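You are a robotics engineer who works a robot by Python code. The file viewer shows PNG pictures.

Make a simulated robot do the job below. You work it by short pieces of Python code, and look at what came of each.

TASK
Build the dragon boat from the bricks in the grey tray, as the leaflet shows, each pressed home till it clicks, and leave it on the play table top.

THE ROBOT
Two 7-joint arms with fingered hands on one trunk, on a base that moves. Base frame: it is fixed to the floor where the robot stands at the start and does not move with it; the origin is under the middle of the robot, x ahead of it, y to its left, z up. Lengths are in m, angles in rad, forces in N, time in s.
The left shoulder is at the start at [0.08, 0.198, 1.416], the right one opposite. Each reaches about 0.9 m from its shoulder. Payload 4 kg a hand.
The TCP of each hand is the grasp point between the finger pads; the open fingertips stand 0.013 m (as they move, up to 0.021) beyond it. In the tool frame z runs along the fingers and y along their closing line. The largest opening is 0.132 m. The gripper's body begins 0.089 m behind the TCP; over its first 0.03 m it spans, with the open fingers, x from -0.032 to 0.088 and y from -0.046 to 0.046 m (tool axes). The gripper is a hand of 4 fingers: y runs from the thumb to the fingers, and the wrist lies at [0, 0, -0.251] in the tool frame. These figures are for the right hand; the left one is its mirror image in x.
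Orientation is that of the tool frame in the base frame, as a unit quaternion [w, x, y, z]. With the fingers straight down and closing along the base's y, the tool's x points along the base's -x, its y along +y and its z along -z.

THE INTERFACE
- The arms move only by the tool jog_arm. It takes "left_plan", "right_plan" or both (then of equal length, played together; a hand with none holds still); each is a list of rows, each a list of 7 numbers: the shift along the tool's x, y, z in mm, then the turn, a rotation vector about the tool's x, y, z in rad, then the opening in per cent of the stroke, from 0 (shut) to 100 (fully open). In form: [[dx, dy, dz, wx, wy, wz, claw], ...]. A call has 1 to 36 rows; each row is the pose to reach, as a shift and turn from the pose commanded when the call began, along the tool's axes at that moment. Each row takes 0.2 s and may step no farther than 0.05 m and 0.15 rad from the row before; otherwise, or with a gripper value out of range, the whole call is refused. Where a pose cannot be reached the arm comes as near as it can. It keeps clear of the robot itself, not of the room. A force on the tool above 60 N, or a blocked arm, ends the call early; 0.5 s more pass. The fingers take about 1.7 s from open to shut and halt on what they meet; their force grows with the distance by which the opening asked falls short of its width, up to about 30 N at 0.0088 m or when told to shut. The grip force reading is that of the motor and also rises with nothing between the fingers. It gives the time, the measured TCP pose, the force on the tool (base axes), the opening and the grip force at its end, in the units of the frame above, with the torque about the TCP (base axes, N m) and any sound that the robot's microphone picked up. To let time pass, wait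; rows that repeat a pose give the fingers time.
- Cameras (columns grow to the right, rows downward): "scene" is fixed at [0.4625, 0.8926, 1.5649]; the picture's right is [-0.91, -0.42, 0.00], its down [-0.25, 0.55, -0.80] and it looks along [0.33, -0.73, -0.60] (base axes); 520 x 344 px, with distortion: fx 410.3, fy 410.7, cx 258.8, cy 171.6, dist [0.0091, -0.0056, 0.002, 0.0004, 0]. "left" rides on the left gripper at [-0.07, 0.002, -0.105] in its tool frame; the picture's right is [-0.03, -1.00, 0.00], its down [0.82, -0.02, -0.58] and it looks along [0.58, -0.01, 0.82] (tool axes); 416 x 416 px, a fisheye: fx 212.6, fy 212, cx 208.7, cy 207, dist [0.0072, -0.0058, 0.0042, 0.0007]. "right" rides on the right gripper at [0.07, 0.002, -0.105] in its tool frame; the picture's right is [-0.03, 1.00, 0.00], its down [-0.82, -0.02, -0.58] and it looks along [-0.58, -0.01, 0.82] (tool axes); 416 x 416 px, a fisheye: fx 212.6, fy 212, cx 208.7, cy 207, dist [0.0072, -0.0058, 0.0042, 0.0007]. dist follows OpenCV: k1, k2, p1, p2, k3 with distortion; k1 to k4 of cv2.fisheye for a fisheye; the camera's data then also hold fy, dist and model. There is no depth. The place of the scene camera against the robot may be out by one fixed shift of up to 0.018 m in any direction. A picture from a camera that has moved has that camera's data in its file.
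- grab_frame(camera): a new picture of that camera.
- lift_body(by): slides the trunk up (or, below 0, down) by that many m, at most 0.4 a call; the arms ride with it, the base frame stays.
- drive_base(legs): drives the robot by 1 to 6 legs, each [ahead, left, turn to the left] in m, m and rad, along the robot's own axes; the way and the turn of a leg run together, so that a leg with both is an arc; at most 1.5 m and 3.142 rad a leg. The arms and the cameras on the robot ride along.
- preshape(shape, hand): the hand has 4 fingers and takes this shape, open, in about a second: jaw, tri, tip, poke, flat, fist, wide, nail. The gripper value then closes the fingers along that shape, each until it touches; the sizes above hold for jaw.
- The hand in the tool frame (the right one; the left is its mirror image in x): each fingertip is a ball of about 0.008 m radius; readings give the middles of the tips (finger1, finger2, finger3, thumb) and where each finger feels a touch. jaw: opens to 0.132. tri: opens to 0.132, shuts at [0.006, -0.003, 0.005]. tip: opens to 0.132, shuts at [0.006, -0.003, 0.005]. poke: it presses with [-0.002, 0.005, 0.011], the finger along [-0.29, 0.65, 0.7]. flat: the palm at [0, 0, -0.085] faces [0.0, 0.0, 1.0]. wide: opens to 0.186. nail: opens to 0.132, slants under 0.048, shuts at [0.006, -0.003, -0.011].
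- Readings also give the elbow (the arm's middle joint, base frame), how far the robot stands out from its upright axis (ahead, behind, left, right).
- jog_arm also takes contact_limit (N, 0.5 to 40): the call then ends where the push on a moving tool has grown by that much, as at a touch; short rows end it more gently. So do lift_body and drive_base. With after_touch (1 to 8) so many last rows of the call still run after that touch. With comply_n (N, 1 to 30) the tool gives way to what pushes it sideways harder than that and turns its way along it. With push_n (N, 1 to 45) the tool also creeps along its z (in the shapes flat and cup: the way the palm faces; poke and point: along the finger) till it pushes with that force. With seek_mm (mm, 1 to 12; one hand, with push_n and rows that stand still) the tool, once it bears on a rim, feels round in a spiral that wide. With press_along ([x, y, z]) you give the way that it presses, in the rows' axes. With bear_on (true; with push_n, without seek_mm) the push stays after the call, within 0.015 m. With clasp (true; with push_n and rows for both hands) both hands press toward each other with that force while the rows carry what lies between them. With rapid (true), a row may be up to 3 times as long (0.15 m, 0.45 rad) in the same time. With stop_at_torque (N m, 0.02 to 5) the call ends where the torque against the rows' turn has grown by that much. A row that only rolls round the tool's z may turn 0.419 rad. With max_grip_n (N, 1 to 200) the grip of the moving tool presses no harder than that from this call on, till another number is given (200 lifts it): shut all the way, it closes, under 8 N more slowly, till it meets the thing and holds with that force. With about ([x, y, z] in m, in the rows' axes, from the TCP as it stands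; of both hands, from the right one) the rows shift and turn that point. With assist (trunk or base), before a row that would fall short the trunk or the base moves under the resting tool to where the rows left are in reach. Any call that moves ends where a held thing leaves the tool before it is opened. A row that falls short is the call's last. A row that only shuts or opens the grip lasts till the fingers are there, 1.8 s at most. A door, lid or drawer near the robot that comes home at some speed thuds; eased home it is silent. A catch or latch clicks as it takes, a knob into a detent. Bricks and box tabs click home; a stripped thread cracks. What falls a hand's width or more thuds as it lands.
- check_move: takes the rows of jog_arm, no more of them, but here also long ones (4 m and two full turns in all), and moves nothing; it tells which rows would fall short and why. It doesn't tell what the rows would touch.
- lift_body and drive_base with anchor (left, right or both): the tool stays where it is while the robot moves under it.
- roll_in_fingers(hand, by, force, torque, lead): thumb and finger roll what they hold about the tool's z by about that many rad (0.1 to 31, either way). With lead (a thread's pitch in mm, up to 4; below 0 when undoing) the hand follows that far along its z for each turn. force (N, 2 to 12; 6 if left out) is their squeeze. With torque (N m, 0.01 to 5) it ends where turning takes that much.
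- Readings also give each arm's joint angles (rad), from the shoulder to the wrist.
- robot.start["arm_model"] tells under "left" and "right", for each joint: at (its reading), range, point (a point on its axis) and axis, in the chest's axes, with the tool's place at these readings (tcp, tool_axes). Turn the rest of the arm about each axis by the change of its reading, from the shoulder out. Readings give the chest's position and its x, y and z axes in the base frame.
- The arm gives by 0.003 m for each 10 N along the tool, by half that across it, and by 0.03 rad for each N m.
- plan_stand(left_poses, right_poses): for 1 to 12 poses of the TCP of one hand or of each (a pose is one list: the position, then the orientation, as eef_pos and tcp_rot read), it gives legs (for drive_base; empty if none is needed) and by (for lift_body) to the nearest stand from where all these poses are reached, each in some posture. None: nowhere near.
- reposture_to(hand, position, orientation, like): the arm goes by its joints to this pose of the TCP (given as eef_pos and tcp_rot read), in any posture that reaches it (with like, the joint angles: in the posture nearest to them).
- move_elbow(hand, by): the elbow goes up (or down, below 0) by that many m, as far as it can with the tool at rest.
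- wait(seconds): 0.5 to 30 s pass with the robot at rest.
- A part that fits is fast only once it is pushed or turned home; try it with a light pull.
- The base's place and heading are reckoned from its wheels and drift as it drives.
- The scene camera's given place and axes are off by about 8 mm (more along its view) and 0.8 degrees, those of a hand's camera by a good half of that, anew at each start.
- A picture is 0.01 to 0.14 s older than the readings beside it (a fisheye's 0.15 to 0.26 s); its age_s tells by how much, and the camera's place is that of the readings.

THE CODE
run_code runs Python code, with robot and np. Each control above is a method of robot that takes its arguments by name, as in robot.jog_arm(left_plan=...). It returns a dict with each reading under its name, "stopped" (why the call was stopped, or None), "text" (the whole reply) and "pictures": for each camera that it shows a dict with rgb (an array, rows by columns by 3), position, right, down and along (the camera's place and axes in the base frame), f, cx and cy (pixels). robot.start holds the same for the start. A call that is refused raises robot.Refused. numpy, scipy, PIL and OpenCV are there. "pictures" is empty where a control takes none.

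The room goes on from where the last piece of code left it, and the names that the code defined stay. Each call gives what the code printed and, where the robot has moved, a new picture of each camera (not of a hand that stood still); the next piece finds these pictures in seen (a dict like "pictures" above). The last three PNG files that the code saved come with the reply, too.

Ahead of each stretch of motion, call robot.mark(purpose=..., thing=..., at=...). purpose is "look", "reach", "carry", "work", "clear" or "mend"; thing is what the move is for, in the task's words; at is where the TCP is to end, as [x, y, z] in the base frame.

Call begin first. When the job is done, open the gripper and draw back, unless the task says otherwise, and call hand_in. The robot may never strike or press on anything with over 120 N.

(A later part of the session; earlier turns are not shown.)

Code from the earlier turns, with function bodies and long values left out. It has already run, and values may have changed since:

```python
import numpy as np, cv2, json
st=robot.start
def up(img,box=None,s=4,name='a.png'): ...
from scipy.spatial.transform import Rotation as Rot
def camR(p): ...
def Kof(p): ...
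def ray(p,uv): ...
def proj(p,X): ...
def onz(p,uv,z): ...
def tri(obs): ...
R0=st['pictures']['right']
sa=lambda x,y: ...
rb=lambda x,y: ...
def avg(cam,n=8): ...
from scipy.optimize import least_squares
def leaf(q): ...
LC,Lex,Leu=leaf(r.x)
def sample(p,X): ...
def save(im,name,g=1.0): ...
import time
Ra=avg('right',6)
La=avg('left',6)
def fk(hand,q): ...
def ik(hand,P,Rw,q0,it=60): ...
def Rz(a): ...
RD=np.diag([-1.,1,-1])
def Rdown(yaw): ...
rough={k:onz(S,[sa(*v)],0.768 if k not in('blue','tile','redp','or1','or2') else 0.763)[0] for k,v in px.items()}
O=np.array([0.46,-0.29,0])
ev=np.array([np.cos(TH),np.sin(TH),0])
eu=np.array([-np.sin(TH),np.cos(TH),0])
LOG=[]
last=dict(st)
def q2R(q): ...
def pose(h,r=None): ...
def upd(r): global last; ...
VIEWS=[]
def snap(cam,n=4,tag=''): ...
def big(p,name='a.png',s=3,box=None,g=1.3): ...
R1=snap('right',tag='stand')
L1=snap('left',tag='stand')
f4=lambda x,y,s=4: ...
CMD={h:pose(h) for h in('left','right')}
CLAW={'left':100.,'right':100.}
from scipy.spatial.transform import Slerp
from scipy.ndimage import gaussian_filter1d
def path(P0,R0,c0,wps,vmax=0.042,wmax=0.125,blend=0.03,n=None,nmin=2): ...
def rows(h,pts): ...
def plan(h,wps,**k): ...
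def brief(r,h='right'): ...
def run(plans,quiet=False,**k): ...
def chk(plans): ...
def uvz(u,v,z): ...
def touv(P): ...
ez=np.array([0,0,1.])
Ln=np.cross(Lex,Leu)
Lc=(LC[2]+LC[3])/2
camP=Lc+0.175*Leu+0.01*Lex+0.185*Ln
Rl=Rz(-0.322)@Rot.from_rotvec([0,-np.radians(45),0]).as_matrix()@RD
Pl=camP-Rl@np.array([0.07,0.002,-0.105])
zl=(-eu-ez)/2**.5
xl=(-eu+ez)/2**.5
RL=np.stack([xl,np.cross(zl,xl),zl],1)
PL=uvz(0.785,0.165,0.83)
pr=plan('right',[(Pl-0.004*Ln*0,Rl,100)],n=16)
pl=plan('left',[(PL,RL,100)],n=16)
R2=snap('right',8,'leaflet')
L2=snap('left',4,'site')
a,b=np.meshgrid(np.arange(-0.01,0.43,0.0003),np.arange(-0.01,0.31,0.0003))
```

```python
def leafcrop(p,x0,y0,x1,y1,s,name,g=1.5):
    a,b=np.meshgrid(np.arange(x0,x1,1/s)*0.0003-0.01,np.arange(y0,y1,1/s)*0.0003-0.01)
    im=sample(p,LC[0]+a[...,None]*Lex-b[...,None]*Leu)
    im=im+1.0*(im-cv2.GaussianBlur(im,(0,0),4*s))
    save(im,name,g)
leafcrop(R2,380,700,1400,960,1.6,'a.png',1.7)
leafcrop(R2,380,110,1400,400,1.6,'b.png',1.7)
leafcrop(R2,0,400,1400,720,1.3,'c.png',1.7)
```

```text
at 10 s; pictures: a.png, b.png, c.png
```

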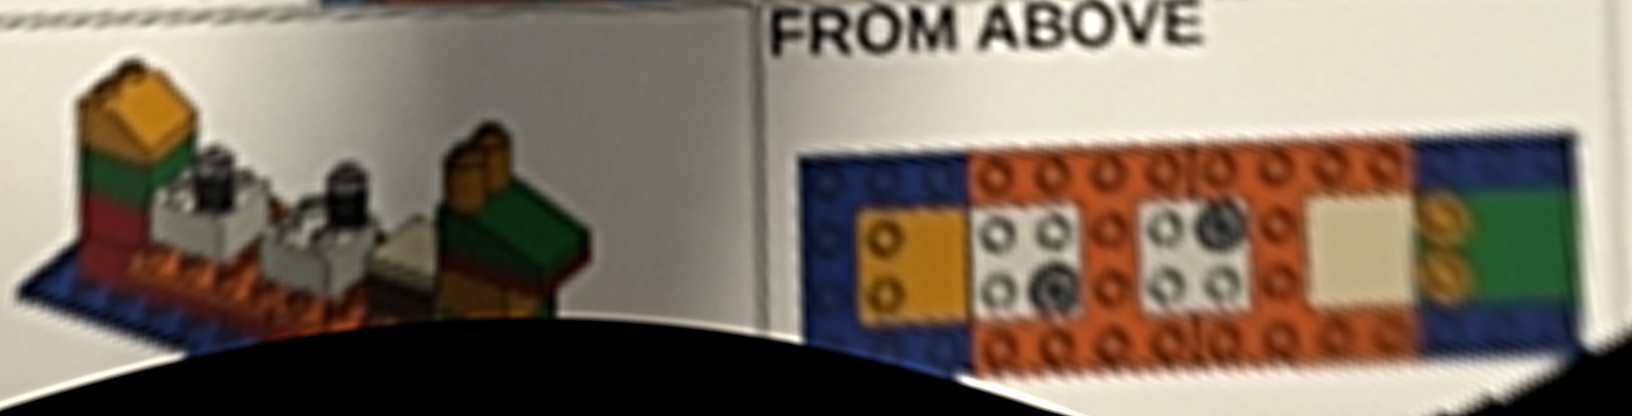

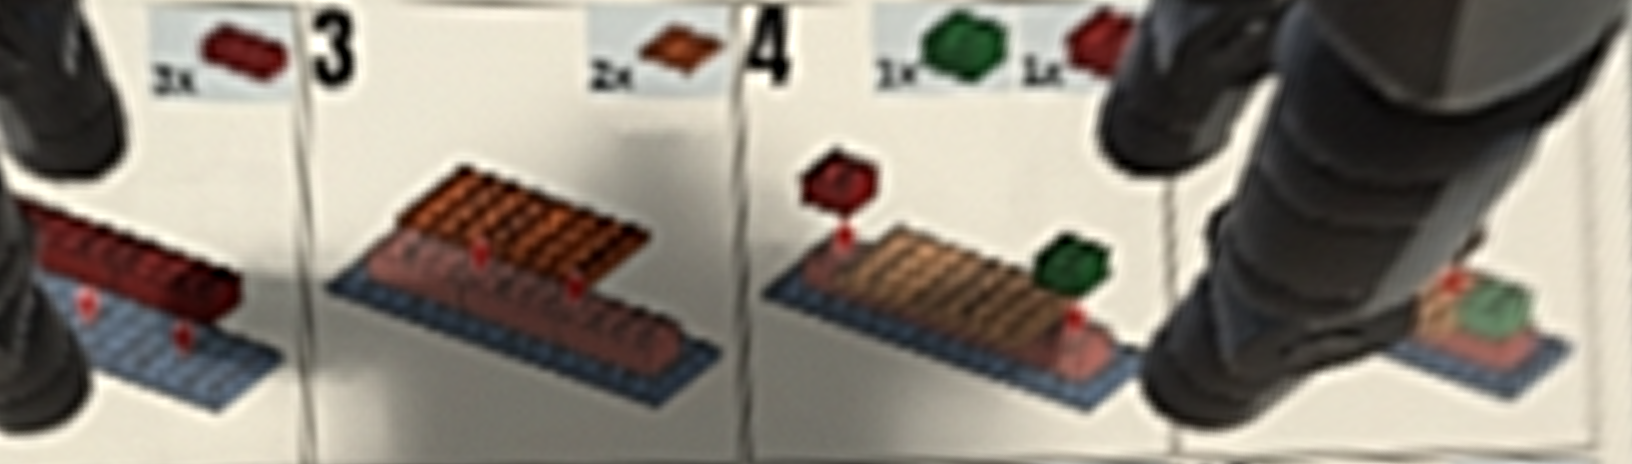

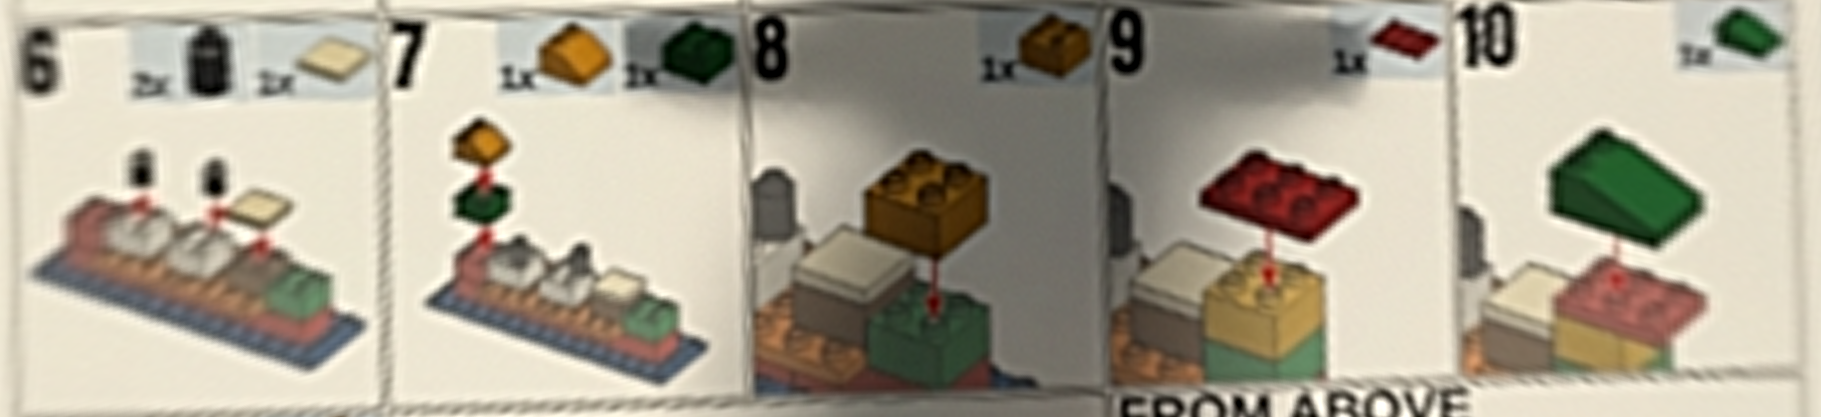

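```python
src=r'''
import numpy as np, cv2
from scipy.spatial.transform import Rotation as Rot
G=dict(p=0.016,pl=0.0064,sr=0.0047,sh=0.0036,hr=0.003,gap=0.0001,lip=0.0034,rr=0.0078,psf=0.9)
NL=20
SHAPE={'blue':(14,4,1,'b'),'red4':(4,2,3,'b'),'or':(4,4,1,'b'),'b22':(2,2,3,'b'),'tile':(2,2,1,'t'),'redp':(3,2,1,'b'),'yslope':(2,2,3,'s'),'gslope':(3,2,3,'s'),'round':(1,1,3,'r')}
KIND={'blue':'blue','red4a':'red4','red4b':'red4','red4c':'red4','or1':'or','or2':'or','tile':'tile','redp':'redp','yslope':'yslope','gslope':'gslope','yr1':'round','yr2':'round','bk1':'round','bk2':'round'}
def shp(n): return SHAPE[KIND.get(n,'b22')]
def dims(n):
    nx,ny,nh,t=shp(n); return nx*G['p']/2-G['gap'],ny*G['p']/2-G['gap'],nh*G['pl']
def studs(n):
    nx,ny,nh,t=shp(n)
    if t=='t': return []
    return [((i-(nx-1)/2)*G['p'],(j-(ny-1)/2)*G['p']) for i in range(1 if t=='s' else nx) for j in range(ny)]
def corners(n,ex=0):
    a,b,h=dims(n); return np.array([[sx*a,sy*b,z] for sx in(-1,0,1) for sy in(-1,0,1) for z in(0,h+ex)])
class View:
    def __init__(s,p,box,ray,proj,ss=3):
        s.p=p; s.box=box; s.ss=ss; s.proj=proj
        x0,y0,x1,y1=box; s.W=x1-x0; s.H=y1-y0
        j,i=np.meshgrid(np.arange(s.W*ss),np.arange(s.H*ss))
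        u=x0+(j+(i%ss+.5)/ss)/ss-.5; v=y0+(i+(ss-1-j%ss+.5)/ss)/ss-.5
        s.d=ray(p,np.stack([u,v],-1).reshape(-1,2)).reshape(s.H*ss,s.W*ss,3).astype(np.float32)
        s.o=np.array(p['position']); s.img=p['rgb'][y0:y1,x0:x1].astype(np.float32)
    def blank(s): return np.full(s.d.shape[:2],9.,np.float32),np.zeros(s.d.shape[:2],np.int16)
    def slices(s,X,m=1.5):
        uv=s.proj(s.p,X)-np.array(s.box[:2])+.5
        lo=np.floor((uv.min(-2)-m)*s.ss).astype(int); hi=np.ceil((uv.max(-2)+m)*s.ss).astype(int)
        lim=np.array([s.W,s.H])*s.ss
        return np.clip(lo,0,lim),np.clip(hi,0,lim)
    def draw(s,Z,L,n,P,R,base):
        nx,ny,nh,t=shp(n); a,b,h=dims(n)
        o=((s.o-P)@R).astype(np.float32); R32=R.astype(np.float32)
        lo,hi=s.slices(corners(n,G['sh'])@R.T+P,4)
        if (hi<=lo).any(): return
        sl=(slice(lo[1],hi[1]),slice(lo[0],hi[0]))
        D=s.d[sl]@R32; Zs=Z[sl]; Ls=L[sl]
        dx,dy,dz=[np.ascontiguousarray(D[...,k]) for k in range(3)]
        if t=='r':
            cyl(o,dx,dy,dz,Zs,Ls,G['rr'],0,h,0,base+1,base+4,None,6)
        else:
            pls=[((1,0,0),a,0),((-1,0,0),a,1),((0,1,0),b,2),((0,-1,0),b,3),((0,0,1),h,4),((0,0,-1),0,6)]
            if t=='s':
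                xs=-nx*G['p']/2+G['p']; nn=np.array([h-G['lip'],0,a-xs]); nn/=np.linalg.norm(nn); pls.append((nn,nn[0]*xs+nn[2]*h,5))
            tn=np.zeros(dx.shape,np.float32); tf=np.full(dx.shape,9,np.float32); lab=np.zeros(dx.shape,np.int16)
            for nn,c,l in pls:
                den=sum(np.float32(k)*q for k,q in zip(nn,(dx,dy,dz)) if k!=0); num=np.float32(c-np.dot(nn,o))
                with np.errstate(all='ignore'): tt=num/den
                if num<0:
                    tt=np.where(den<0,tt,np.float32(99)); m=tt>tn; tn=np.where(m,tt,tn); lab[m]=l
                else: tf=np.where(den>0,np.minimum(tf,tt),tf)
            m=(tn<tf)&(tn<Zs)&(tn>0); Zs[m]=tn[m]; Ls[m]=lab[m]+base+(0 if True else 0)
        S=np.array(studs(n))
        if len(S):
            r=G['sr']; off=np.array([[x*r,y*r,z] for x in(-1,1) for y in(-1,1) for z in(h,h+G['sh'])])
            l2,h2=s.slices((np.c_[S,0*S[:,0]][:,None]+off)@R.T+P,0.5)
            l2=np.clip(l2-lo,0,None); h2=np.clip(h2-lo,0,None)
            for (x,y),l_,h_ in zip(S,l2,h2):
                q=(slice(l_[1],h_[1]),slice(l_[0],h_[0]))
                if dx[q].size==0: continue
                cyl(o-np.array([x,y,0],np.float32),dx[q],dy[q],dz[q],Zs[q],Ls[q],r,h,h+G['sh'],G['hr'],base+8,base+7,base+14,6)
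def cyl(o,dx,dy,dz,Z,L,r,z0,z1,hr,lw,lt,lh,nb):
    A=dx*dx+dy*dy+1e-12; B=o[0]*dx+o[1]*dy; C=o[0]**2+o[1]**2
    disc=B*B-A*(C-r*r); ok=disc>0
    t=(-B-np.sqrt(np.maximum(disc,0)))/A; z=o[2]+t*dz
    m=ok&(z>=z0)&(z<=z1)&(t<Z)&(t>0)
    if m.any():
        k=((np.arctan2(o[1]+t[m]*dy[m],o[0]+t[m]*dx[m])+np.pi)/(2*np.pi)*nb).astype(np.int16)%nb
        Z[m]=t[m]; L[m]=(lw+k) if lh is not None else (lw-1+np.array([0,1,2,3,5,6])[k])
    if o[2]>z1:
        with np.errstate(all='ignore'):
            t=(z1-o[2])/dz; rr=C+t*(2*B+t*A)
        m=(rr<r*r)&(t<Z)&(t>0); Z[m]=t[m]; L[m]=lt
        if hr>0:
            m&=rr<hr*hr
            if m.any():
                t2=(-B[m]+np.sqrt(np.maximum(B[m]**2-A[m]*(C-hr*hr),0)))/A[m]
                k=((np.arctan2(o[1]+t2*dy[m],o[0]+t2*dx[m])+np.pi)/(2*np.pi)*5).astype(np.int16)%5
                L[m]=np.where(o[2]+t2*dz[m]<z0,lh+5,lh+k)
def down(v,A):
    return cv2.resize(A,(v.W,v.H),interpolation=cv2.INTER_AREA)
def feat(im,sig,hp):
    b=cv2.GaussianBlur(im,(0,0),sig) if sig>0 else im
    return b-cv2.GaussianBlur(im,(0,0),hp)*0.93
def synth(v,L,col):
    return cv2.GaussianBlur(down(v,col[L]),(0,0),G['psf'])
def colours(v,L,w,sig,hp,K):
    pix=(np.arange(v.H*v.ss)//v.ss)[:,None]*v.W+(np.arange(v.W*v.ss)//v.ss)[None]
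    cnt=np.bincount(L.ravel(),minlength=K); ids=np.nonzero(cnt)[0]; inv=np.zeros(K,int); inv[ids]=np.arange(len(ids))
    Cv=np.bincount((inv[L]*(v.H*v.W)+pix).ravel(),minlength=len(ids)*v.H*v.W).reshape(len(ids),v.H,v.W).astype(np.float32)/v.ss**2
    sel=w>1e-3; sw=np.sqrt(w[sel])
    A=np.stack([feat(cv2.GaussianBlur(c,(0,0),G['psf']),sig,hp)[sel]*sw for c in Cv],1)
    y=feat(v.img,sig,hp)[sel]*sw[:,None]
    Cw=(Cv*(w+1e-3)).reshape(len(ids),-1); m0=Cw@v.img.reshape(-1,3)/Cw.sum(1)[:,None]
    lam=0.02/(1+sig)**2
    c=np.linalg.solve((A.T@A).astype(float)+lam*np.eye(len(ids)),A.T@y+lam*m0)
    col=np.zeros((K,3),np.float32); col[:]=m0.mean(0); col[ids]=np.clip(c,-10,270); return col
'''
open('bv.py','w').write(src); exec(src)
src2=r'''
def fingermask(p,rad=0.0105,extra=None):
    """pixels hidden by the camera's own hand: capsules from the tips back to the knuckles"""
    m=np.zeros(p['rgb'].shape[:2],np.uint8)
    if 'tips' not in p: return m>0
    P,R=p['tool'] if 'tool' in p else p['tcp']
    for t in p['tips']:
        capsule(m,p,P,R,t,rad)
    m[335:]=1
    yy,xx=np.mgrid[:416,:416]; m[np.hypot(xx-208.7,yy-207)>243]=1
    return m>0
def capsule(m,p,P,R,t,rad):
    sg=np.sign(t[1]); kn=np.array([np.sign(t[0])*0.018 if abs(t[0])>0.012 else t[0],sg*0.034,-0.10])
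    mid=(t+kn)/2+np.array([0,sg*0.016,0])
    for s in np.linspace(0,1,40):
        c=(1-s)**2*t+2*s*(1-s)*(2*mid-(t+kn)/2)+s*s*kn; X=P+R@c; r=rad+0.005*min(1,s*4)
        d=np.linalg.norm(X-p['position']); uv=proj(p,X)
        cv2.circle(m,(int(round(uv[0])),int(round(uv[1]))),int(np.ceil(p['f']*np.arcsin(min(.9,r/d)))),1,-1)
def roi(p,objs,m=10):
    X=np.concatenate([corners(n,G['sh'])@R.T+P for n,P,R in objs]); uv=proj(p,X)
    H,W=p['rgb'].shape[:2]
    return (int(max(0,uv[:,0].min()-m)),int(max(0,uv[:,1].min()-m)),int(min(W,uv[:,0].max()+m)),int(min(H,uv[:,1].max()+m)))
def fit(ps,fun,x0,steps,static=(),sched=((2.5,8,3),(1.2,4,3),(0,2.5,4)),prior=None,masks=None,ignore=(),name=None,marg=12,ss=3,zoom=6):
    """fun(x)->list of (name,P,R) that move; static parts are drawn too; ignore: parts masked out"""
    x=np.array(x0,float); steps=np.array(steps,float); ob=fun(x); K=1+NL*(len(ob)+len(static))
    vs=[]
    for i,p in enumerate(ps):
        b=roi(p,ob,marg)
        if b[2]-b[0]<8 or b[3]-b[1]<8: continue
        v=View(p,b,ray,proj,ss); v.Z,v.L=v.blank()
        for k,(n,P,R) in enumerate(static): v.draw(v.Z,v.L,n,P,R,1+NL*(len(ob)+k))
        mk=(masks[i] if masks is not None else fingermask(p))[b[1]:b[3],b[0]:b[2]].copy()
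        if len(ignore):
            Z,L=v.blank()
            for n,P,R in ignore: v.draw(Z,L,n,P,R,1)
            mk|=cv2.dilate((down(v,(L>0).astype(np.float32))>0).astype(np.uint8),np.ones((7,7),np.uint8))>0
        v.ok=~mk; vs.append(v)
    def rend(v,x):
        Z=v.Z.copy(); L=v.L.copy()
        for k,(n,P,R) in enumerate(fun(x)): v.draw(Z,L,n,P,R,1+NL*k)
        return L
    for v in vs: v.rw=np.ones((v.H,v.W),np.float32)
    for sig,hp,its in sched:
        for it in range(its):
            H=np.zeros((len(x),len(x))); g=np.zeros(len(x)); info=[]
            for v in vs:
                L=rend(v,x); mv=(down(v,((L>0)&(L<=NL*len(ob))).astype(np.float32))>0).astype(np.uint8)
                k=int(2*sig+3); mv=cv2.dilate(mv,cv2.getStructuringElement(cv2.MORPH_ELLIPSE,(2*k+1,2*k+1)))
                w0=(mv*v.ok).astype(np.float32)
                if w0.sum()<20: continue
                col=colours(v,L,w0*v.rw,sig,hp,K); I=synth(v,L,col); F=feat(I,sig,hp)
                res=feat(v.img,sig,hp)-F; e=np.sqrt(cv2.GaussianBlur((res**2).mean(2),(0,0),1.0)); sc=max(np.median(e[w0>0]),0.7)
                v.rw=1/(1+(e/(2.0*sc))**2); w=w0*v.rw/sc**2/12; sel=w>0; v.I=I; v.Lb=L; v.w=w0*v.rw
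                J=[]
                for j in range(len(x)):
                    dx=np.zeros(len(x)); dx[j]=steps[j]*(1+sig/2)
                    J.append(((feat(synth(v,rend(v,x+dx),col),sig,hp)-feat(synth(v,rend(v,x-dx),col),sig,hp))[sel]/(2*dx[j])).ravel())
                J=np.array(J,float); ww=np.repeat(w[sel],3); H+=(J*ww)@J.T; g+=(J*ww)@res[sel].ravel()
                info.append((round(float(sc),2),round(float(1-(res[sel]**2).sum()/(feat(v.img,sig,hp)[sel]-feat(v.img,sig,hp)[sel].mean(0)).__pow__(2).sum()),2)))
            if prior is not None:
                pm,psd=prior; H+=np.diag(1/np.array(psd)**2); g+=(np.array(pm)-x)/np.array(psd)**2
            H+=np.diag(1e-4/steps**2)
            d=np.linalg.solve(H,g)*1.25; x+=d
            if np.abs(d/steps).max()<0.06: break
    sd=np.sqrt(np.diag(np.linalg.inv(H)))
    if name: showfit(vs,name,zoom)
    return x,sd,info,vs
def showfit(vs,name,zoom=6,g=1.5):
    rowsim=[]
    for v in vs:
        if not hasattr(v,'I'): continue
        z=min(zoom,max(2,int(760/v.W)))
        a=cv2.resize(v.img,None,fx=z,fy=z,interpolation=cv2.INTER_CUBIC)*g
        Lz=cv2.resize(v.Lb,(v.W*z,v.H*z),interpolation=cv2.INTER_NEAREST).astype(int)
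        k=(Lz-1)%NL; Lz=np.where((k>=8)&(k<14),Lz-k+8,np.where(k>=14,Lz-k+14,Lz))*(Lz>0)
        e=np.zeros(Lz.shape,bool); e[1:]|=Lz[1:]!=Lz[:-1]; e[:,1:]|=Lz[:,1:]!=Lz[:,:-1]
        b=a.copy(); b[e]=0.4*b[e]+0.6*np.array([0,255,255])
        ok=cv2.resize(v.ok.astype(np.uint8),(v.W*z,v.H*z),interpolation=cv2.INTER_NEAREST)>0
        b[~ok]=b[~ok]*0.6+np.array([50,0,50])
        rowsim.append(np.concatenate([a,b],1))
    W=max(r.shape[1] for r in rowsim)
    save(np.concatenate([np.pad(r,((0,4),(0,W-r.shape[1]),(0,0))) for r in rowsim],0),name)
'''
open('bv2.py','w').write(src2); exec(src2)
t0=time.time()
c=onz(L1,[(200+(560+.5)/6-.5,(888+.5)/6-.5)],0.764)[0]
a=onz(L1,[(200+(553+.5)/6-.5,(625+.5)/6-.5),(200+(822+.5)/6-.5,(882+.5)/6-.5)],0.764); yaw=np.arctan2(*(a[1]-a[0])[[1,0]])
c=onz(L1,[(200+(584+.5)/6-.5,(915+.5)/6-.5)],0.7675)[0]
x,sd,info,vs=fit([L1],lambda x:[('or2',x[:3],Rz(x[3]))],[c[0],c[1],0.7575,yaw],[3e-4,3e-4,5e-4,0.01],name='a.png')
print(x,sd,info,time.time()-t0)
```

```text
[ 0.69635523  0.16298893  0.76759147 -2.38992134] [6.81734084e-05 6.00103304e-05 1.55309272e-04 1.22749415e-03] [(4.23, 0.65)] 2.540177345275879
at 10 s; pictures: a.png
```

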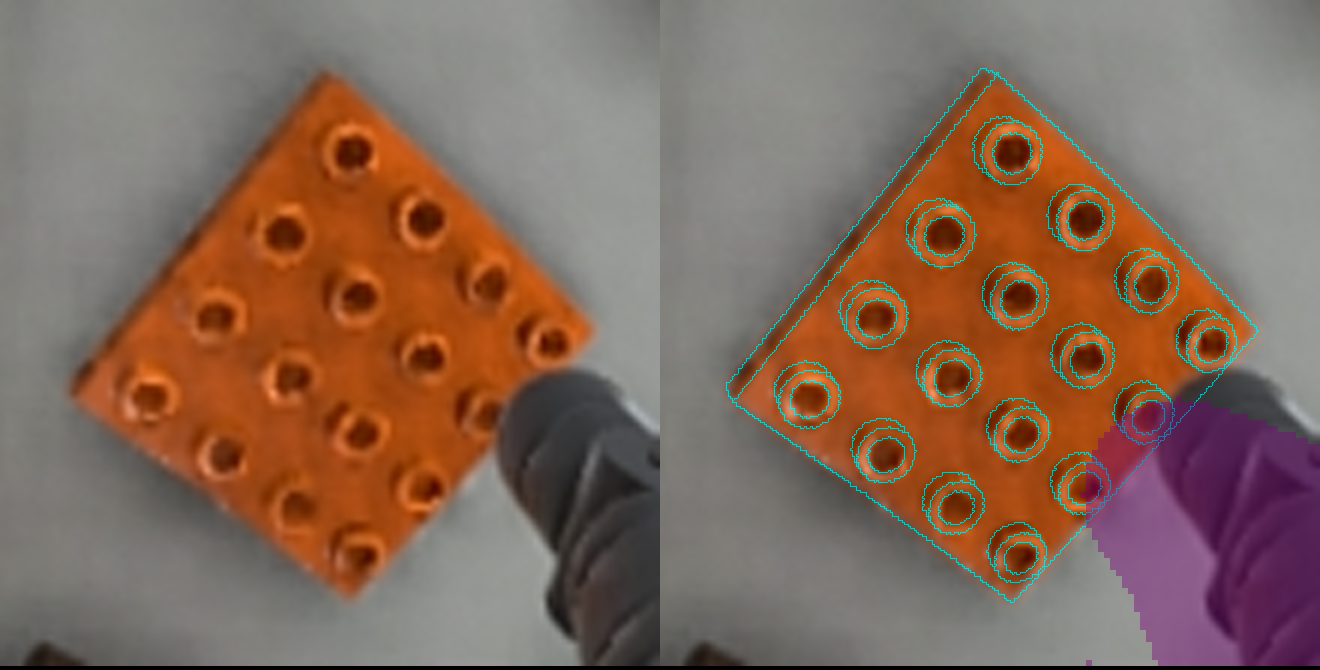

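```python
def fitG(keys,ps,obs,steps):
    # joint fit of shape constants and poses
    n=len(obs); G0=dict(G)
    def fun(x):
        for k,v in zip(keys,x[:len(keys)]): G[k]=v
        y=x[len(keys):].reshape(n,4)
        return [(o[0],y[i,:3],Rz(y[i,3])) for i,o in enumerate(obs)]
    x0=np.r_[[G[k] for k in keys],np.concatenate([o[1] for o in obs])]
    x,sd,info,vs=fit(ps,fun,x0,np.r_[steps,np.tile([2e-4,2e-4,4e-4,0.008],n)],sched=((0,2.5,6),),name='a.png')
    G.update(G0); print(dict(zip(keys,(x[:len(keys)]*1000).round(2))),(sd[:len(keys)]*1000).round(2),x[len(keys):].round(4),info)
xo=x.copy()
for psf in (0.45,0.6,0.75,0.9):
    G['psf']=psf; print(psf)
    fitG(['sr','sh','hr','pl','gap'],[L1],[('or2',xo)],[2e-4,4e-4,2e-4,5e-4,2e-4])
ims=[]
for p in (L2,R1):
    P,R=p['tcp']; row=[]
    for t in p['tips']:
        X=P+R@t; uv=proj(p,X); rr=p['f']*np.arcsin(0.008/np.linalg.norm(X-p['position']))
        x0,y0=int(uv[0])-30,int(uv[1])-30
        im=cv2.resize(p['rgb'][y0:y0+60,x0:x0+60],None,fx=6,fy=6,interpolation=cv2.INTER_CUBIC)*1.8
        im=np.clip(im,0,255).astype(np.uint8).copy()
        cv2.circle(im,(int((uv[0]-x0+.5)*6),int((uv[1]-y0+.5)*6)),int(rr*6),(0,255,255),1); row.append(im)
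        print(p['cam'],t,x0,y0,uv.round(1),round(rr,1))
    ims.append(np.concatenate(row,1))
save(np.concatenate(ims,0),'b.png')
```

```text
0.45
{'sr': np.float64(4.59), 'sh': np.float64(4.5), 'hr': np.float64(2.85), 'pl': np.float64(5.46), 'gap': np.float64(0.27)} [0.04 0.1  0.03 0.15 0.04] [ 0.6965  0.163   0.768  -2.3897] [(4.2, 0.68)]
0.6
{'sr': np.float64(4.46), 'sh': np.float64(4.43), 'hr': np.float64(2.94), 'pl': np.float64(5.54), 'gap': np.float64(0.37)} [0.03 0.11 0.03 0.17 0.04] [ 0.6967  0.1633  0.7686 -2.3899] [(3.99, 0.69)]
0.75
{'sr': np.float64(4.35), 'sh': np.float64(4.37), 'hr': np.float64(3.01), 'pl': np.float64(5.24), 'gap': np.float64(0.34)} [0.03 0.12 0.03 0.19 0.05] [ 0.6967  0.1633  0.7688 -2.3903] [(3.96, 0.68)]
0.9
{'sr': np.float64(4.31), 'sh': np.float64(4.0), 'hr': np.float64(3.06), 'pl': np.float64(5.66), 'gap': np.float64(0.37)} [0.03 0.12 0.03 0.2  0.05] [ 0.6967  0.1633  0.7686 -2.3902] [(4.02, 0.67)]
left [-0.0187  0.0742  0.0051] 60 139 [ 90.1 169.2] 12.0
left [0.0178 0.0737 0.0048] 73 185 [103.6 215.7] 10.8
left [ 0.0177 -0.0744  0.0057] 280 188 [310.4 218.9] 10.7
left [-0.0181 -0.0743  0.0048] 295 145 [325.7 175.4] 11.9
right [0.0186 0.0739 0.005 ] 294 142 [324.1 172.4] 12.1
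right [-0.0173  0.0733  0.0046] 280 188 [310.9 218.2] 10.9
right [-0.018  -0.0745  0.0049] 74 192 [104.4 222.7] 10.6
right [ 0.0182 -0.0743  0.0054] 59 148 [ 89.5 178.2] 11.8
at 10 s; pictures: a.png, b.png
```

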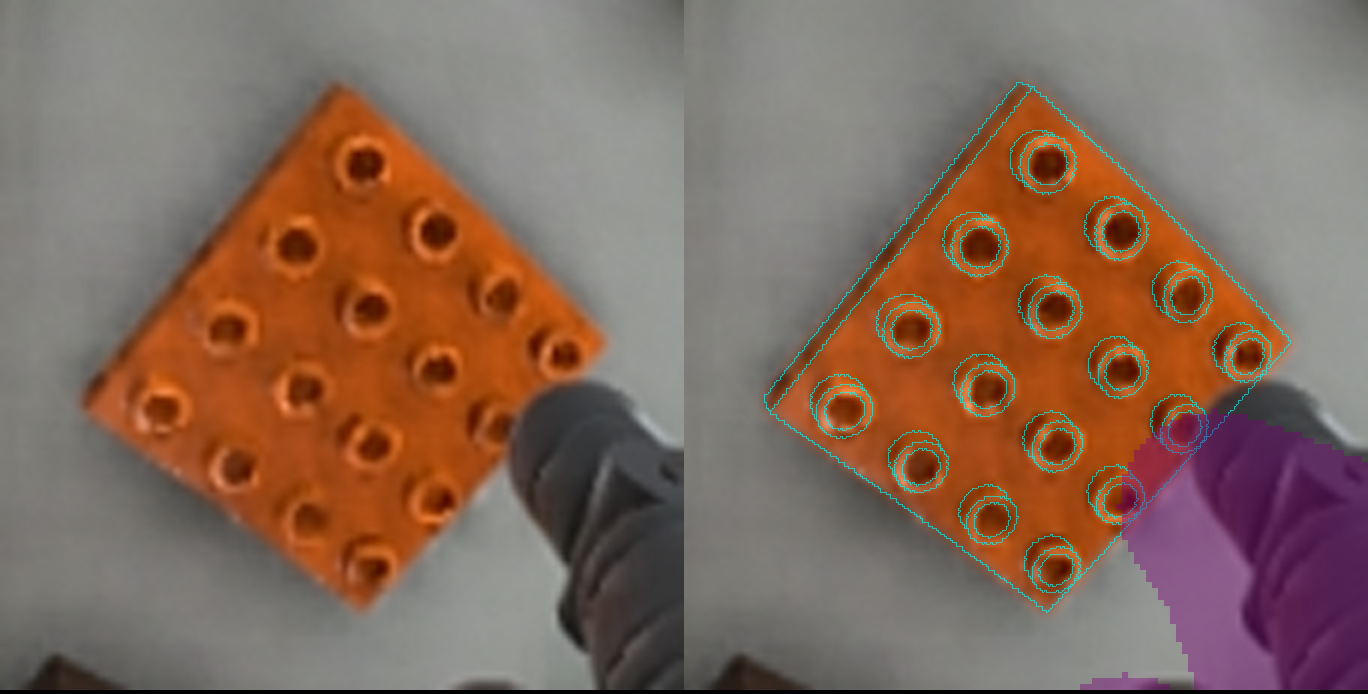

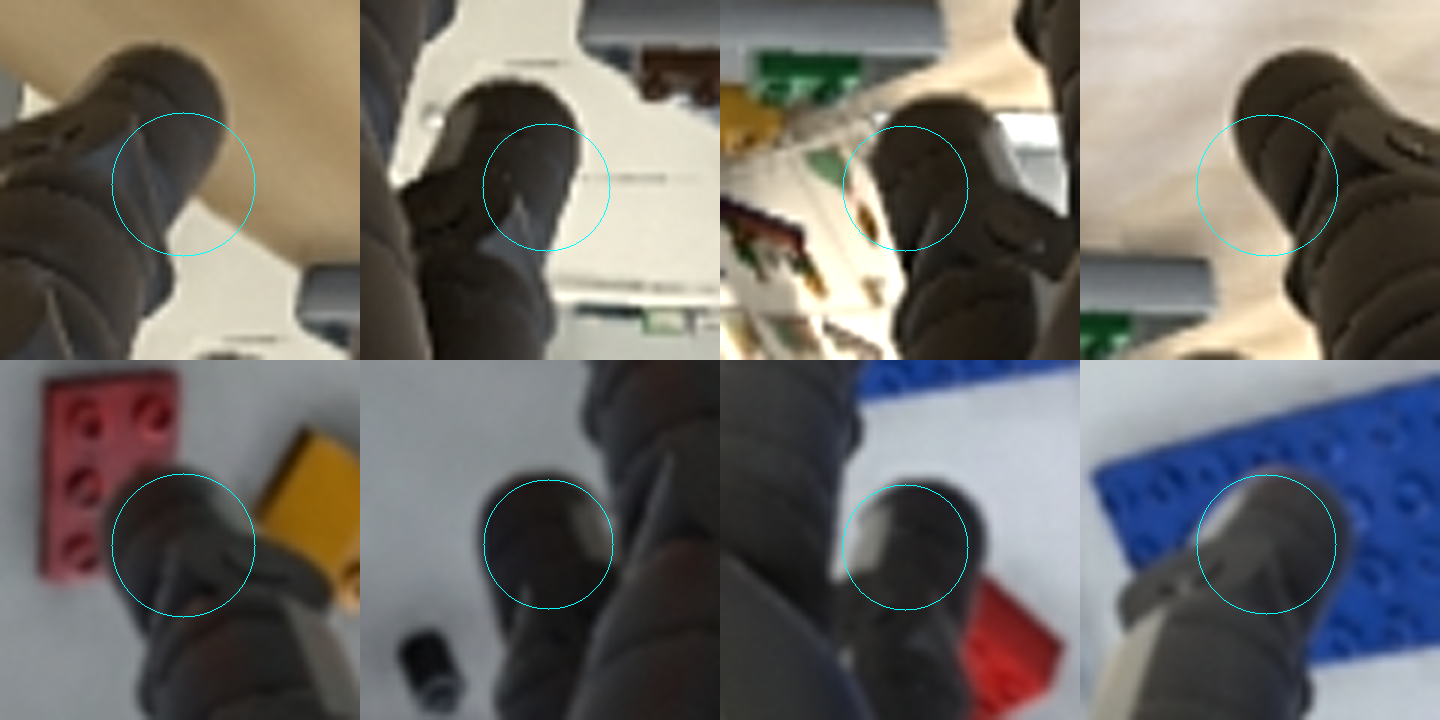

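```python
G.update(sr=0.0046,sh=0.0044,hr=0.00295,gap=0.0002,psf=0.6)
NOM={'right':(np.array([0.07,0.002,-0.105]),None),'left':(np.array([-0.07,0.002,-0.105]),None)}
R0['tcp']=pose('right',st); R0['cam']='right'; L0=st['pictures']['left']; L0['tcp']=pose('left',st); L0['cam']='left'
Ra.update(tcp=R0['tcp'],cam='right',tips=np.array(st['right_fingertips'])); La.update(tcp=L0['tcp'],cam='left',tips=np.array(st['left_fingertips']))
for p in (Ra,R1,R2,La,L1,L2):
    P,R=p['tcp']; print(p['cam'],((p['position']-P)@R*1000).round(1), (Rot.from_matrix(R.T@camR(p)).as_rotvec()).round(4))
def fkw(h,r):
    p,R,_,_=fk(h,r[h+'_joint angles']); A=np.array(r['chest axes']).T
    return np.array(r['chest position'])+A@p,A@R
for r in [st]+LOG:
    for h in('left','right'): print(h,((fkw(h,r)[0]-pose(h,r)[0])*1000).round(1),(Rot.from_matrix(fkw(h,r)[1]@pose(h,r)[1].T).as_rotvec()*1000).round(1),end='   ')
    print()
def ballfit(p,uv0,r,a0,a1):
    g=p['rgb'].mean(2).astype(np.float32); c=np.array(uv0,float)
    for it in range(3):
        an=np.radians(np.linspace(a0,a1,25)); d=np.stack([np.cos(an),np.sin(an)],1); rs=np.arange(r-4,r+4,0.1)
        uv=(c+d[:,None]*rs[None,:,None]).astype(np.float32)
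        s=cv2.remap(g,uv[...,0],uv[...,1],cv2.INTER_CUBIC); gr=np.gradient(gaussian_filter1d(s,4,axis=1),axis=1)
        pts=c+d*rs[gr.argmax(1)][:,None]
        rr=ray(p,pts)
        def f(x): return np.arccos(rr@ray(p,x[:2])[0])*212-x[2]
        o=least_squares(lambda x:np.r_[f(x),(x[2]-r)*2],[*c,r],loss='soft_l1',f_scale=0.3); c=o.x[:2]
    return c,o.x[2],o.fun.std()
TIPOBS={'right':[],'left':[]}
for p,ini in ((Ra,[(322.3,171.2,-200,-50),(310.3,217.5,-190,-60),(107,222,-110,10),(92.2,177.2,-130,20)]),(La,[(85.5,158,-130,20),(98.5,208.5,-110,10),(315.5,214,-190,-70),(332,165,-200,-50)])):
    for t,(u,v,a0,a1) in zip(p['tips'],ini):
        X=p['tcp'][0]+p['tcp'][1]@t; r0=212*np.arcsin(0.008/np.linalg.norm(X-p['position']))
        c,r_,e=ballfit(p,(u,v),r0,a0,a1); print(p['cam'],c.round(2),round(r_,2),round(r0,2),round(e,2))
        TIPOBS[p['cam']].append((np.round(np.abs(t)/[0.018,0.074,0.005])*np.sign(t)*[0.018,0.074,0.005],c))
```

```text
right [  69.9    3.5 -105.6] [-0.4783 -0.4895  1.5417]
right [  71.     3.2 -104. ] [-0.4776 -0.4889  1.5406]
right [  69.5    3.7 -105.4] [-0.4775 -0.4896  1.5404]
left [ -69.9    0.4 -105.5] [-0.4791  0.4912 -1.5417]
left [ -68.     0.2 -105.4] [-0.4772  0.4908 -1.544 ]
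left [ -69.2    1.1 -104.8] [-0.4781  0.4895 -1.5402]
left [0.7 0.4 1.7] [0.9 1.  2. ]   right [-0.5  0.2  2.1] [-0.1 -1.  -0.1]   
left [-0.9  0.3  0. ] [ 0.3 -0.3  2.4]   right [-1.8  1.6 -0.2] [-0.2  1.5  0.3]   
left [-1.1 -1.1  1. ] [-0.3 -1.4  0.9]   right [-0.7  0.1  0. ] [ 0.4  0.4 -1.8]   
left [-0.1  1.   0.8] [ 0.6 -2.9 -1. ]   right [-1.7  1.4 -0.1] [ 0.5  0.7 -0.5]   
right [322.12 171.58] 11.72 12.05 0.18
right [309.79 217.31] 10.44 10.81 0.23
right [107.28 222.45] 10.3 10.52 0.21
right [ 92.37 178.27] 10.98 11.7 0.34
left [ 84.82 158.88] 12.08 11.91 0.36
left [ 98.32 209.12] 10.9 10.68 0.23
left [316.22 214.7 ] 10.94 10.6 0.23
left [332.48 165.69] 12.04 11.87 0.11
at 10 s; pictures: none, as the robot has not moved
```

```python
GIV={'right':(np.array([0.0701,0.0030,-0.1050]),Rot.from_rotvec([-0.4778,-0.4893,1.5409]).as_matrix()),'left':(np.array([-0.0695,0.0010,-0.1052]),Rot.from_rotvec([-0.4781,0.4905,-1.542]).as_matrix())}
HEx={}
def HE(h,x=None):
    x=HEx[h] if x is None else x
    return GIV[h][0]+x[:3],Rot.from_rotvec(x[3:6]).as_matrix()@GIV[h][1]
def setcam(p,P,R):
    q=dict(p); q['position']=P; q['right'],q['down'],q['along']=R.T; return q
for h,p in(('right',Ra),('left',La)):
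    def f(x):
        q=setcam(p,*HE(h,x)); return np.r_[np.concatenate([(proj(q,t)-c)/0.4 for t,c in TIPOBS[h]]),x[:3]/0.004,x[3:]/0.006]
    o=least_squares(f,np.zeros(6),x_scale=0.003); HEx[h]=o.x; print(h,(o.x*1000).round(1),o.fun.round(1))
def cal(p):
    """the picture with the corrected camera place"""
    h=p['cam']; raw=p.get('raw',(p['position'],camR(p)))
    Rc=raw[1]@GIV[h][1].T; R=Rot.from_matrix([Rc,p['tcp'][1]]).mean().as_matrix()
    P=(raw[0]-R@GIV[h][0]+p['tcp'][0])/2
    t,Q=HE(h); q=setcam(p,P+R@t,R@Q); q['raw']=raw; q['tool']=(P,R); return q
R1c=cal(R1); L1c=cal(L1)
TZ=0.761
def edge_init(p,n,pts,s=4,off=(0,0)):
    # pts: top corners in order, first edge along the part's +x
    X=onz(p,[(off[0]+(x+.5)/s-.5,off[1]+(y+.5)/s-.5) for x,y in pts],TZ+dims(n)[2]); d=X[1]-X[0]
    c=(X[0]+X[2])/2; return np.array([c[0],c[1],TZ,np.arctan2(d[1],d[0])])
ini={'or1':[(945,162),(1160,243),(1083,445)],'tile':[(1038,550),(1124,596),(1070,680)],'red4c':[(398,292),(520,470),(444,525)],'green1':[(872,852),(965,852),(960,925)],
'red4b':[(660,848),(787,950),(728,992)],'red2':[(1014,962),(1094,955),(1097,1015)],'white1':[(146,358),(195,440),(147,492)],'white2':[(205,170),(212,275),(140,298)],'redp':[(1208,582),(1204,718),(1290,712)]}
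TP={}
for n,pts in ini.items():
    x0=edge_init(R1c,n,pts)
    x,sd,info,vs=fit([R1c],lambda x:[(n,x[:3],Rz(x[3]))],x0,[3e-4,3e-4,6e-4,0.01],prior=(x0,[.01,.01,.003,.3]))
    TP[n]=x; print(n,x.round(4),(sd*1000).round(1),info)
X=onz(R1c,[f4(862,535),f4(886,725),f4(247,668)],TZ+.0064); d=X[0]-X[2]; c=(X[1]+X[2])/2
x0=np.array([c[0],c[1],TZ,np.arctan2(d[1],d[0])])
x,sd,info,vs=fit([R1c],lambda x:[('blue',x[:3],Rz(x[3]))],x0,[3e-4,3e-4,6e-4,0.004],name='a.png'); TP['blue']=x; print(x,sd,info)
x,sd,info,vs=fit([L1c],lambda x:[('or2',x[:3],Rz(x[3]))],xo-[0,0,.006,0],[3e-4,3e-4,6e-4,0.004]); TP['or2']=x; print(x,sd,info)
```

```text
right [ 1.3 -0.1 -2.1 -2.8  5.   4.1] [-0.1  1.3  0.7 -1.1 -0.3 -1.3 -0.2  0.9  0.3 -0.  -0.5 -0.5  0.8  0.7]
left [ 9.6  0.4  4.4 -2.3 -3.8 -2.4] [ 0.1  1.3 -0.6 -1.2  0.5 -1.6 -0.   1.3  2.4  0.1  1.1 -0.4 -0.6 -0.4]
or1 [ 0.6153 -0.0244  0.7643  0.9728] [0.  0.  0.2 1.1] [(2.85, 0.68)]
tile [ 0.7087 -0.0343  0.7654  0.8609] [0.1 0.  0.2 2.4] [(1.95, 0.93)]
red4c [ 0.5878 -0.1885  0.7616  0.2296] [0.  0.1 0.2 1.7] [(3.23, 0.77)]
green1 [ 0.7902 -0.0992  0.7632  1.2444] [0.2 0.1 0.3 4.1] [(2.41, 0.86)]
red4b [ 0.786  -0.1798  0.7611  0.4014] [0.1 0.1 0.2 2.3] [(2.85, 0.85)]
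red2 [ 0.8593 -0.0577  0.7604  1.4803] [0.3 0.1 0.3 7. ] [(3.41, 0.68)]
white1 [ 0.5441 -0.2791  0.7659  0.1777] [0.1 0.2 0.2 5.2] [(5.7, 0.73)]
white2 [ 0.4972 -0.2392  0.7689 -0.2515] [0.1 0.1 0.2 5. ] [(6.9, 0.64)]
redp [ 0.7369  0.0305  0.7634 -0.1151] [0.2 0.1 0.4 3.4] [(2.59, 0.84)]
[ 0.68372052 -0.19941428  0.76243738  1.41382404] [4.30943247e-05 4.71683684e-05 1.03553428e-04 4.29535759e-04] [(2.65, 0.73)]
[ 0.69105452  0.166912    0.76377843 -2.38575501] [0.00010825 0.00010176 0.00024581 0.00183886] [(6.06, 0.35)]
at 10 s; pictures: a.png
```

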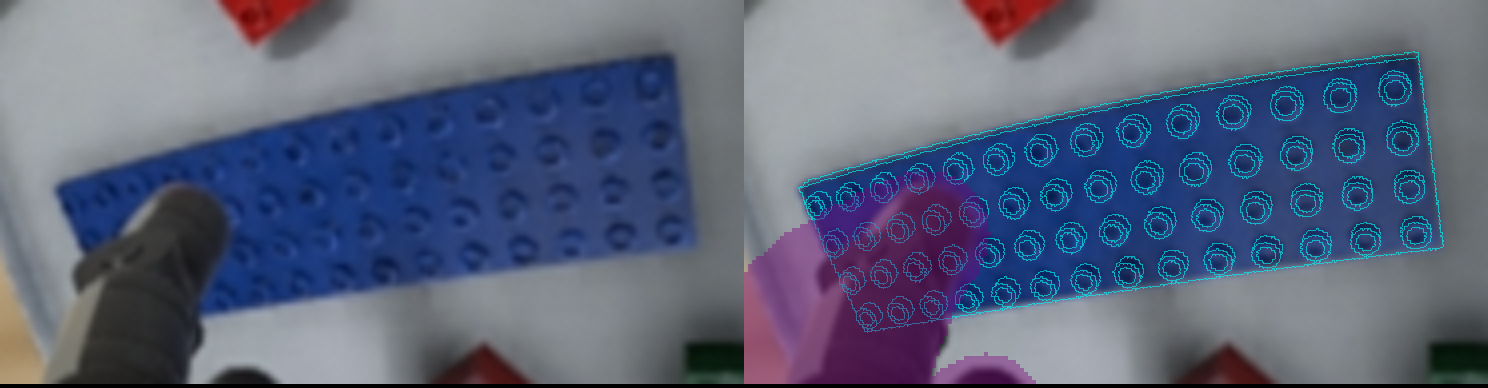

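```python
def pct(gap): return float(np.clip(gap/0.132*100,0,100))
TZ=0.7625
b=TP['blue']; Rg=Rdown(b[3]); 
wp=[(np.array([b[0]+0.02,b[1],0.88]),Rg,pct(0.078)),(np.array([b[0],b[1],TZ+0.042]),Rg,pct(0.078))]
pr=plan('right',wp,blend=0.06); print(len(pr))
r=robot.check_move(right_plan=rows('right',pr)); print(r['text'])
if 'every row' in r['text']:
    robot.mark(purpose='reach',thing='blue 4x14 plate',at=[float(b[0]),float(b[1]),TZ+0.014])
    r=run({'right':pr}); print(r['right_fingertips'],r['right_joint angles'])
    R3=snap('right',4,'blue hover'); R3c=cal(R3)
    x,sd,info,vs=fit([R3c],lambda x:[('blue',x[:3],Rz(x[3]))],TP['blue'],[3e-4,3e-4,4e-4,0.003],name='a.png',sched=((4,10,3),(2.5,8,3),(1.2,4,3),(0,2.5,4))); print(x,sd,info)
```

```text
19
every row is in reach
right fingertips at the last pose, as now bent (base frame): [[0.607, -0.205, 0.799], [0.613, -0.169, 0.799], [0.759, -0.192, 0.799], [0.754, -0.228, 0.799]]
t 13.9 right pos [ 0.6843 -0.1993  0.8039] cmd-meas mm [-0.6 -0.1  0.6] rot [-0. -3.  2.] F [0.1, 0.2, 0.7] M [0.01, -0.01, -0.02] gap 0.0781 grip 0.1 stopped None
   | right joints allow a turn about the tool's z of: [4.538, -1.571]
[[0.0183, 0.0474, 0.0048], [-0.0183, 0.0475, 0.0052], [-0.0188, -0.0476, 0.0056], [0.0176, -0.0474, 0.0047]] [0.506, -0.253, 0.723, 1.377, 2.267, 2.349, -1.489]
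[ 0.68477378 -0.19843184  0.76084337  1.4114925 ] [1.07878383e-05 1.12604947e-05 2.27424214e-05 1.64259271e-04] [(3.0, 0.6)]
at 14 s; pictures: scene, right, a.png
```

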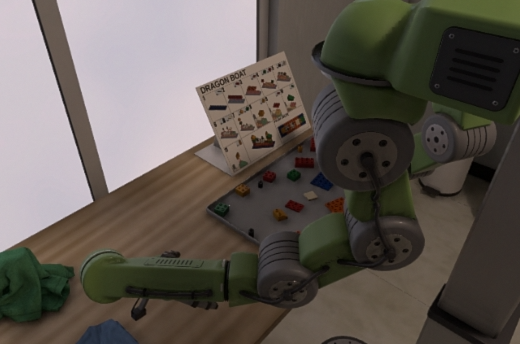

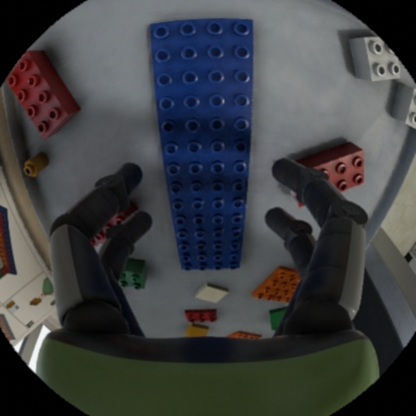

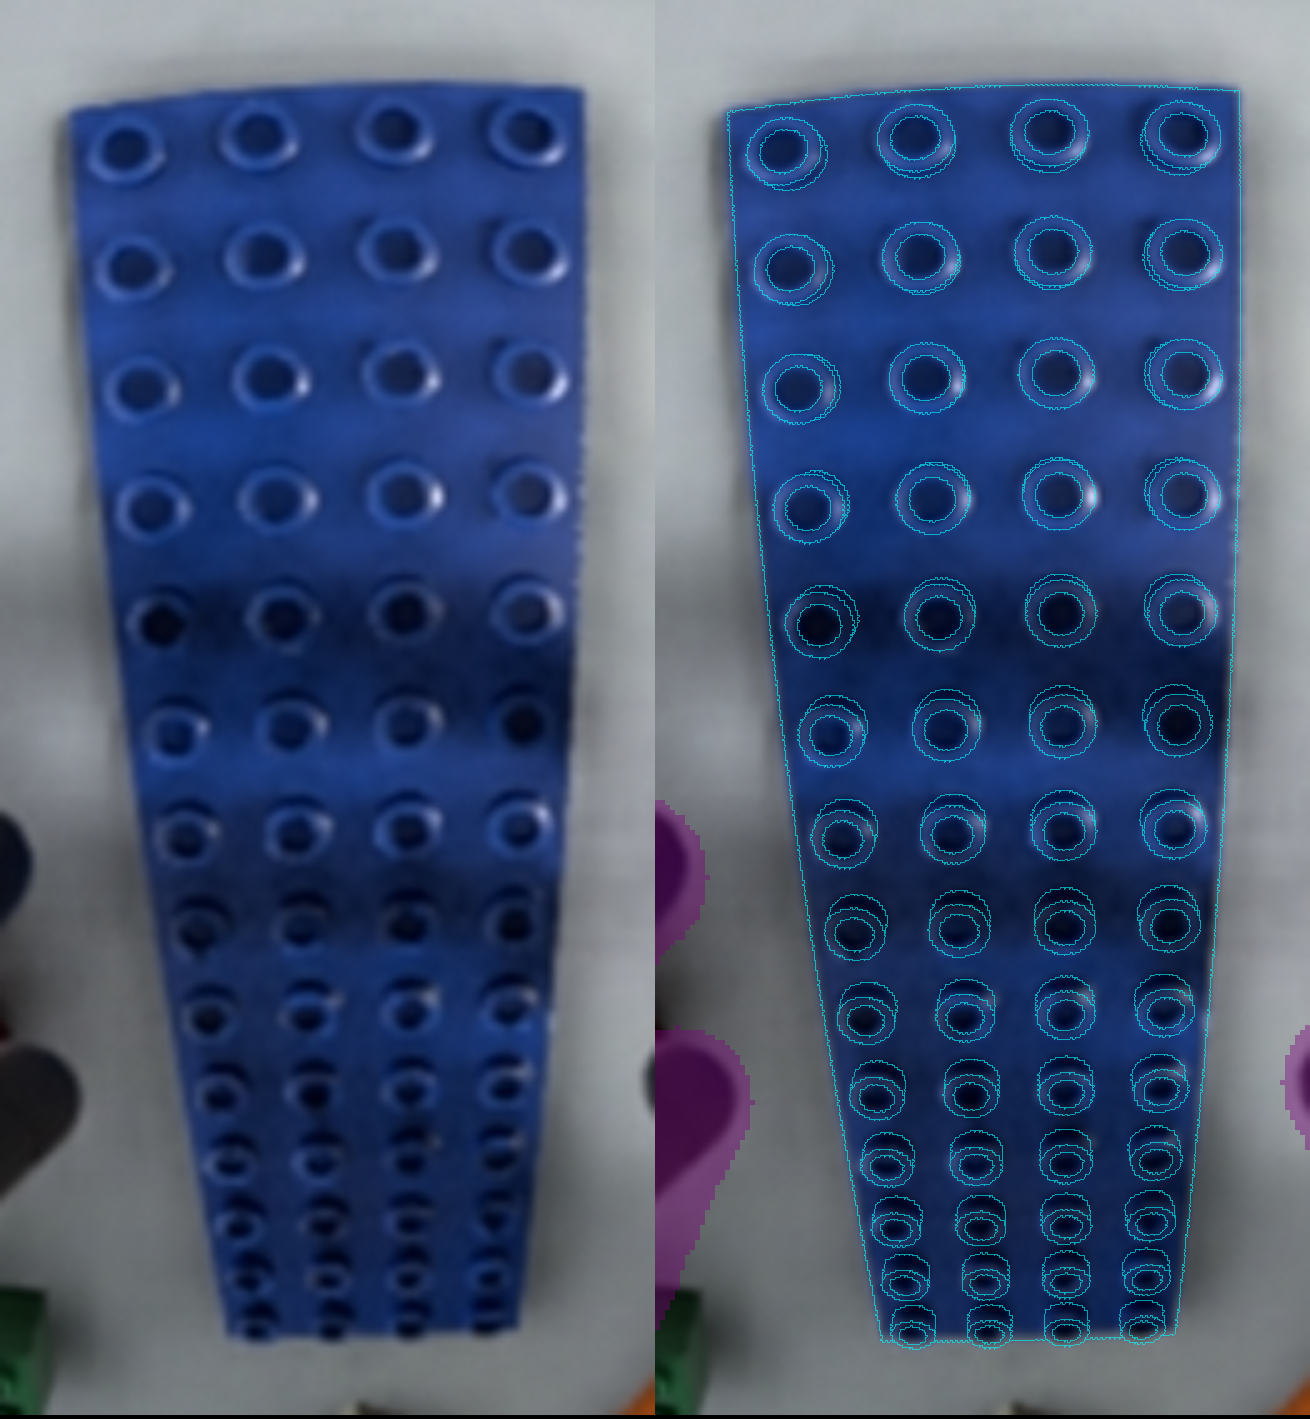

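```python
def RV(v): return Rot.from_rotvec(v).as_matrix()
def P6(n,x): return (n,np.array(x[:3]),RV([x[4],x[5],0])@Rz(x[3]))
xb=np.r_[x,0,0]
def fitG6(keys,p,n,x6,steps,name='a.png'):
    G0=dict(G); k=len(keys)
    def fun(x):
        for a,v in zip(keys,x[:k]): G[a]=v
        return [P6(n,x[k:])]
    x,sd,info,vs=fit([p],fun,np.r_[[G[a] for a in keys],x6],np.r_[steps,2e-4,2e-4,3e-4,.003,.006,.006],sched=((0,2.5,5),),name=name)
    G.update(G0); print(n,dict(zip(keys,map(float,(x[:k]*1000).round(2)))),(sd[:k]*1000).round(2),x[k:].round(4),info); return x[k:]
for psf in (0.7,0.9,1.1):
    G['psf']=psf; t0=time.time()
    xb=fitG6(['sr','sh','hr','gap'],R3c,'blue',xb,[2e-4,4e-4,2e-4,2e-4],None); print(psf,time.time()-t0)
```

```text
blue {'sr': 4.68, 'sh': 4.33, 'hr': 2.92, 'gap': 0.35} [0.01 0.06 0.01 0.02] [ 0.6848 -0.1985  0.7612  1.4113 -0.0137 -0.0042] [(2.69, 0.66)]
0.7 5.262263774871826
blue {'sr': 4.47, 'sh': 4.51, 'hr': 3.07, 'gap': 0.25} [0.01 0.06 0.01 0.02] [ 0.6848 -0.1985  0.7608  1.4114 -0.0123 -0.0043] [(2.68, 0.68)]
0.9 4.063535690307617
blue {'sr': 4.41, 'sh': 4.12, 'hr': 3.15, 'gap': 0.28} [0.01 0.06 0.01 0.02] [ 0.6848 -0.1984  0.7611  1.4114 -0.0128 -0.0075] [(2.72, 0.67)]
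1.1 6.03478741645813
at 14 s; pictures: none, as the robot has not moved
```

```python
G.update(sr=0.00465,sh=0.0044,hr=0.003,gap=0.00025,psf=0.8)
def line(h,P1,step,c=None,R=None,P0=None):
    P0=CMD[h][0] if P0 is None else P0; R=CMD[h][1] if R is None else R; c=CLAW[h] if c is None else c
    n=max(1,int(np.ceil(np.linalg.norm(P1-P0)/step)))
    return [(P0+(P1-P0)*(i+1)/n,R,c) for i in range(n)]
Rg=Rdown(xb[3]); P1=np.array([xb[0],xb[1],0.7615+0.013+0.004])
pr=plan('right',[(P1,Rg,pct(0.076))],vmax=0.008)
pr+=line('right',P1-[0,0,0.008],0.0008,pct(0.076),Rg,P1)
r=run({'right':pr},contact_limit=2.5); print(r['right_fingertips'])
R4=snap('right',4,'blue touch'); R4c=cal(R4); print(R4c['tool'][0])
```

```text
t 17.4 right pos [ 0.6854 -0.1983  0.7776] cmd-meas mm [-0.6 -0.1 -7.1] rot [ 0.  0. -4.] F [0.1, 2.4, 21.9] M [0.23, 0.17, 0.09] gap 0.0768 grip 0.0 stopped None
   | right_touch: [[0.0184, 0.0489, 0.0141], [-0.0182, 0.0486, 0.0141], [-0.0171, -0.0489, 0.0132], -]
   | right joints allow a turn about the tool's z of: [4.363, -1.745]
[[0.0183, 0.0474, 0.0048], [-0.0183, 0.0475, 0.0052], [-0.0188, -0.0476, 0.0056], [0.0182, -0.0461, 0.0052]]
[ 0.68590953 -0.19645385  0.7771508 ]
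at 17 s; pictures: scene, right
```

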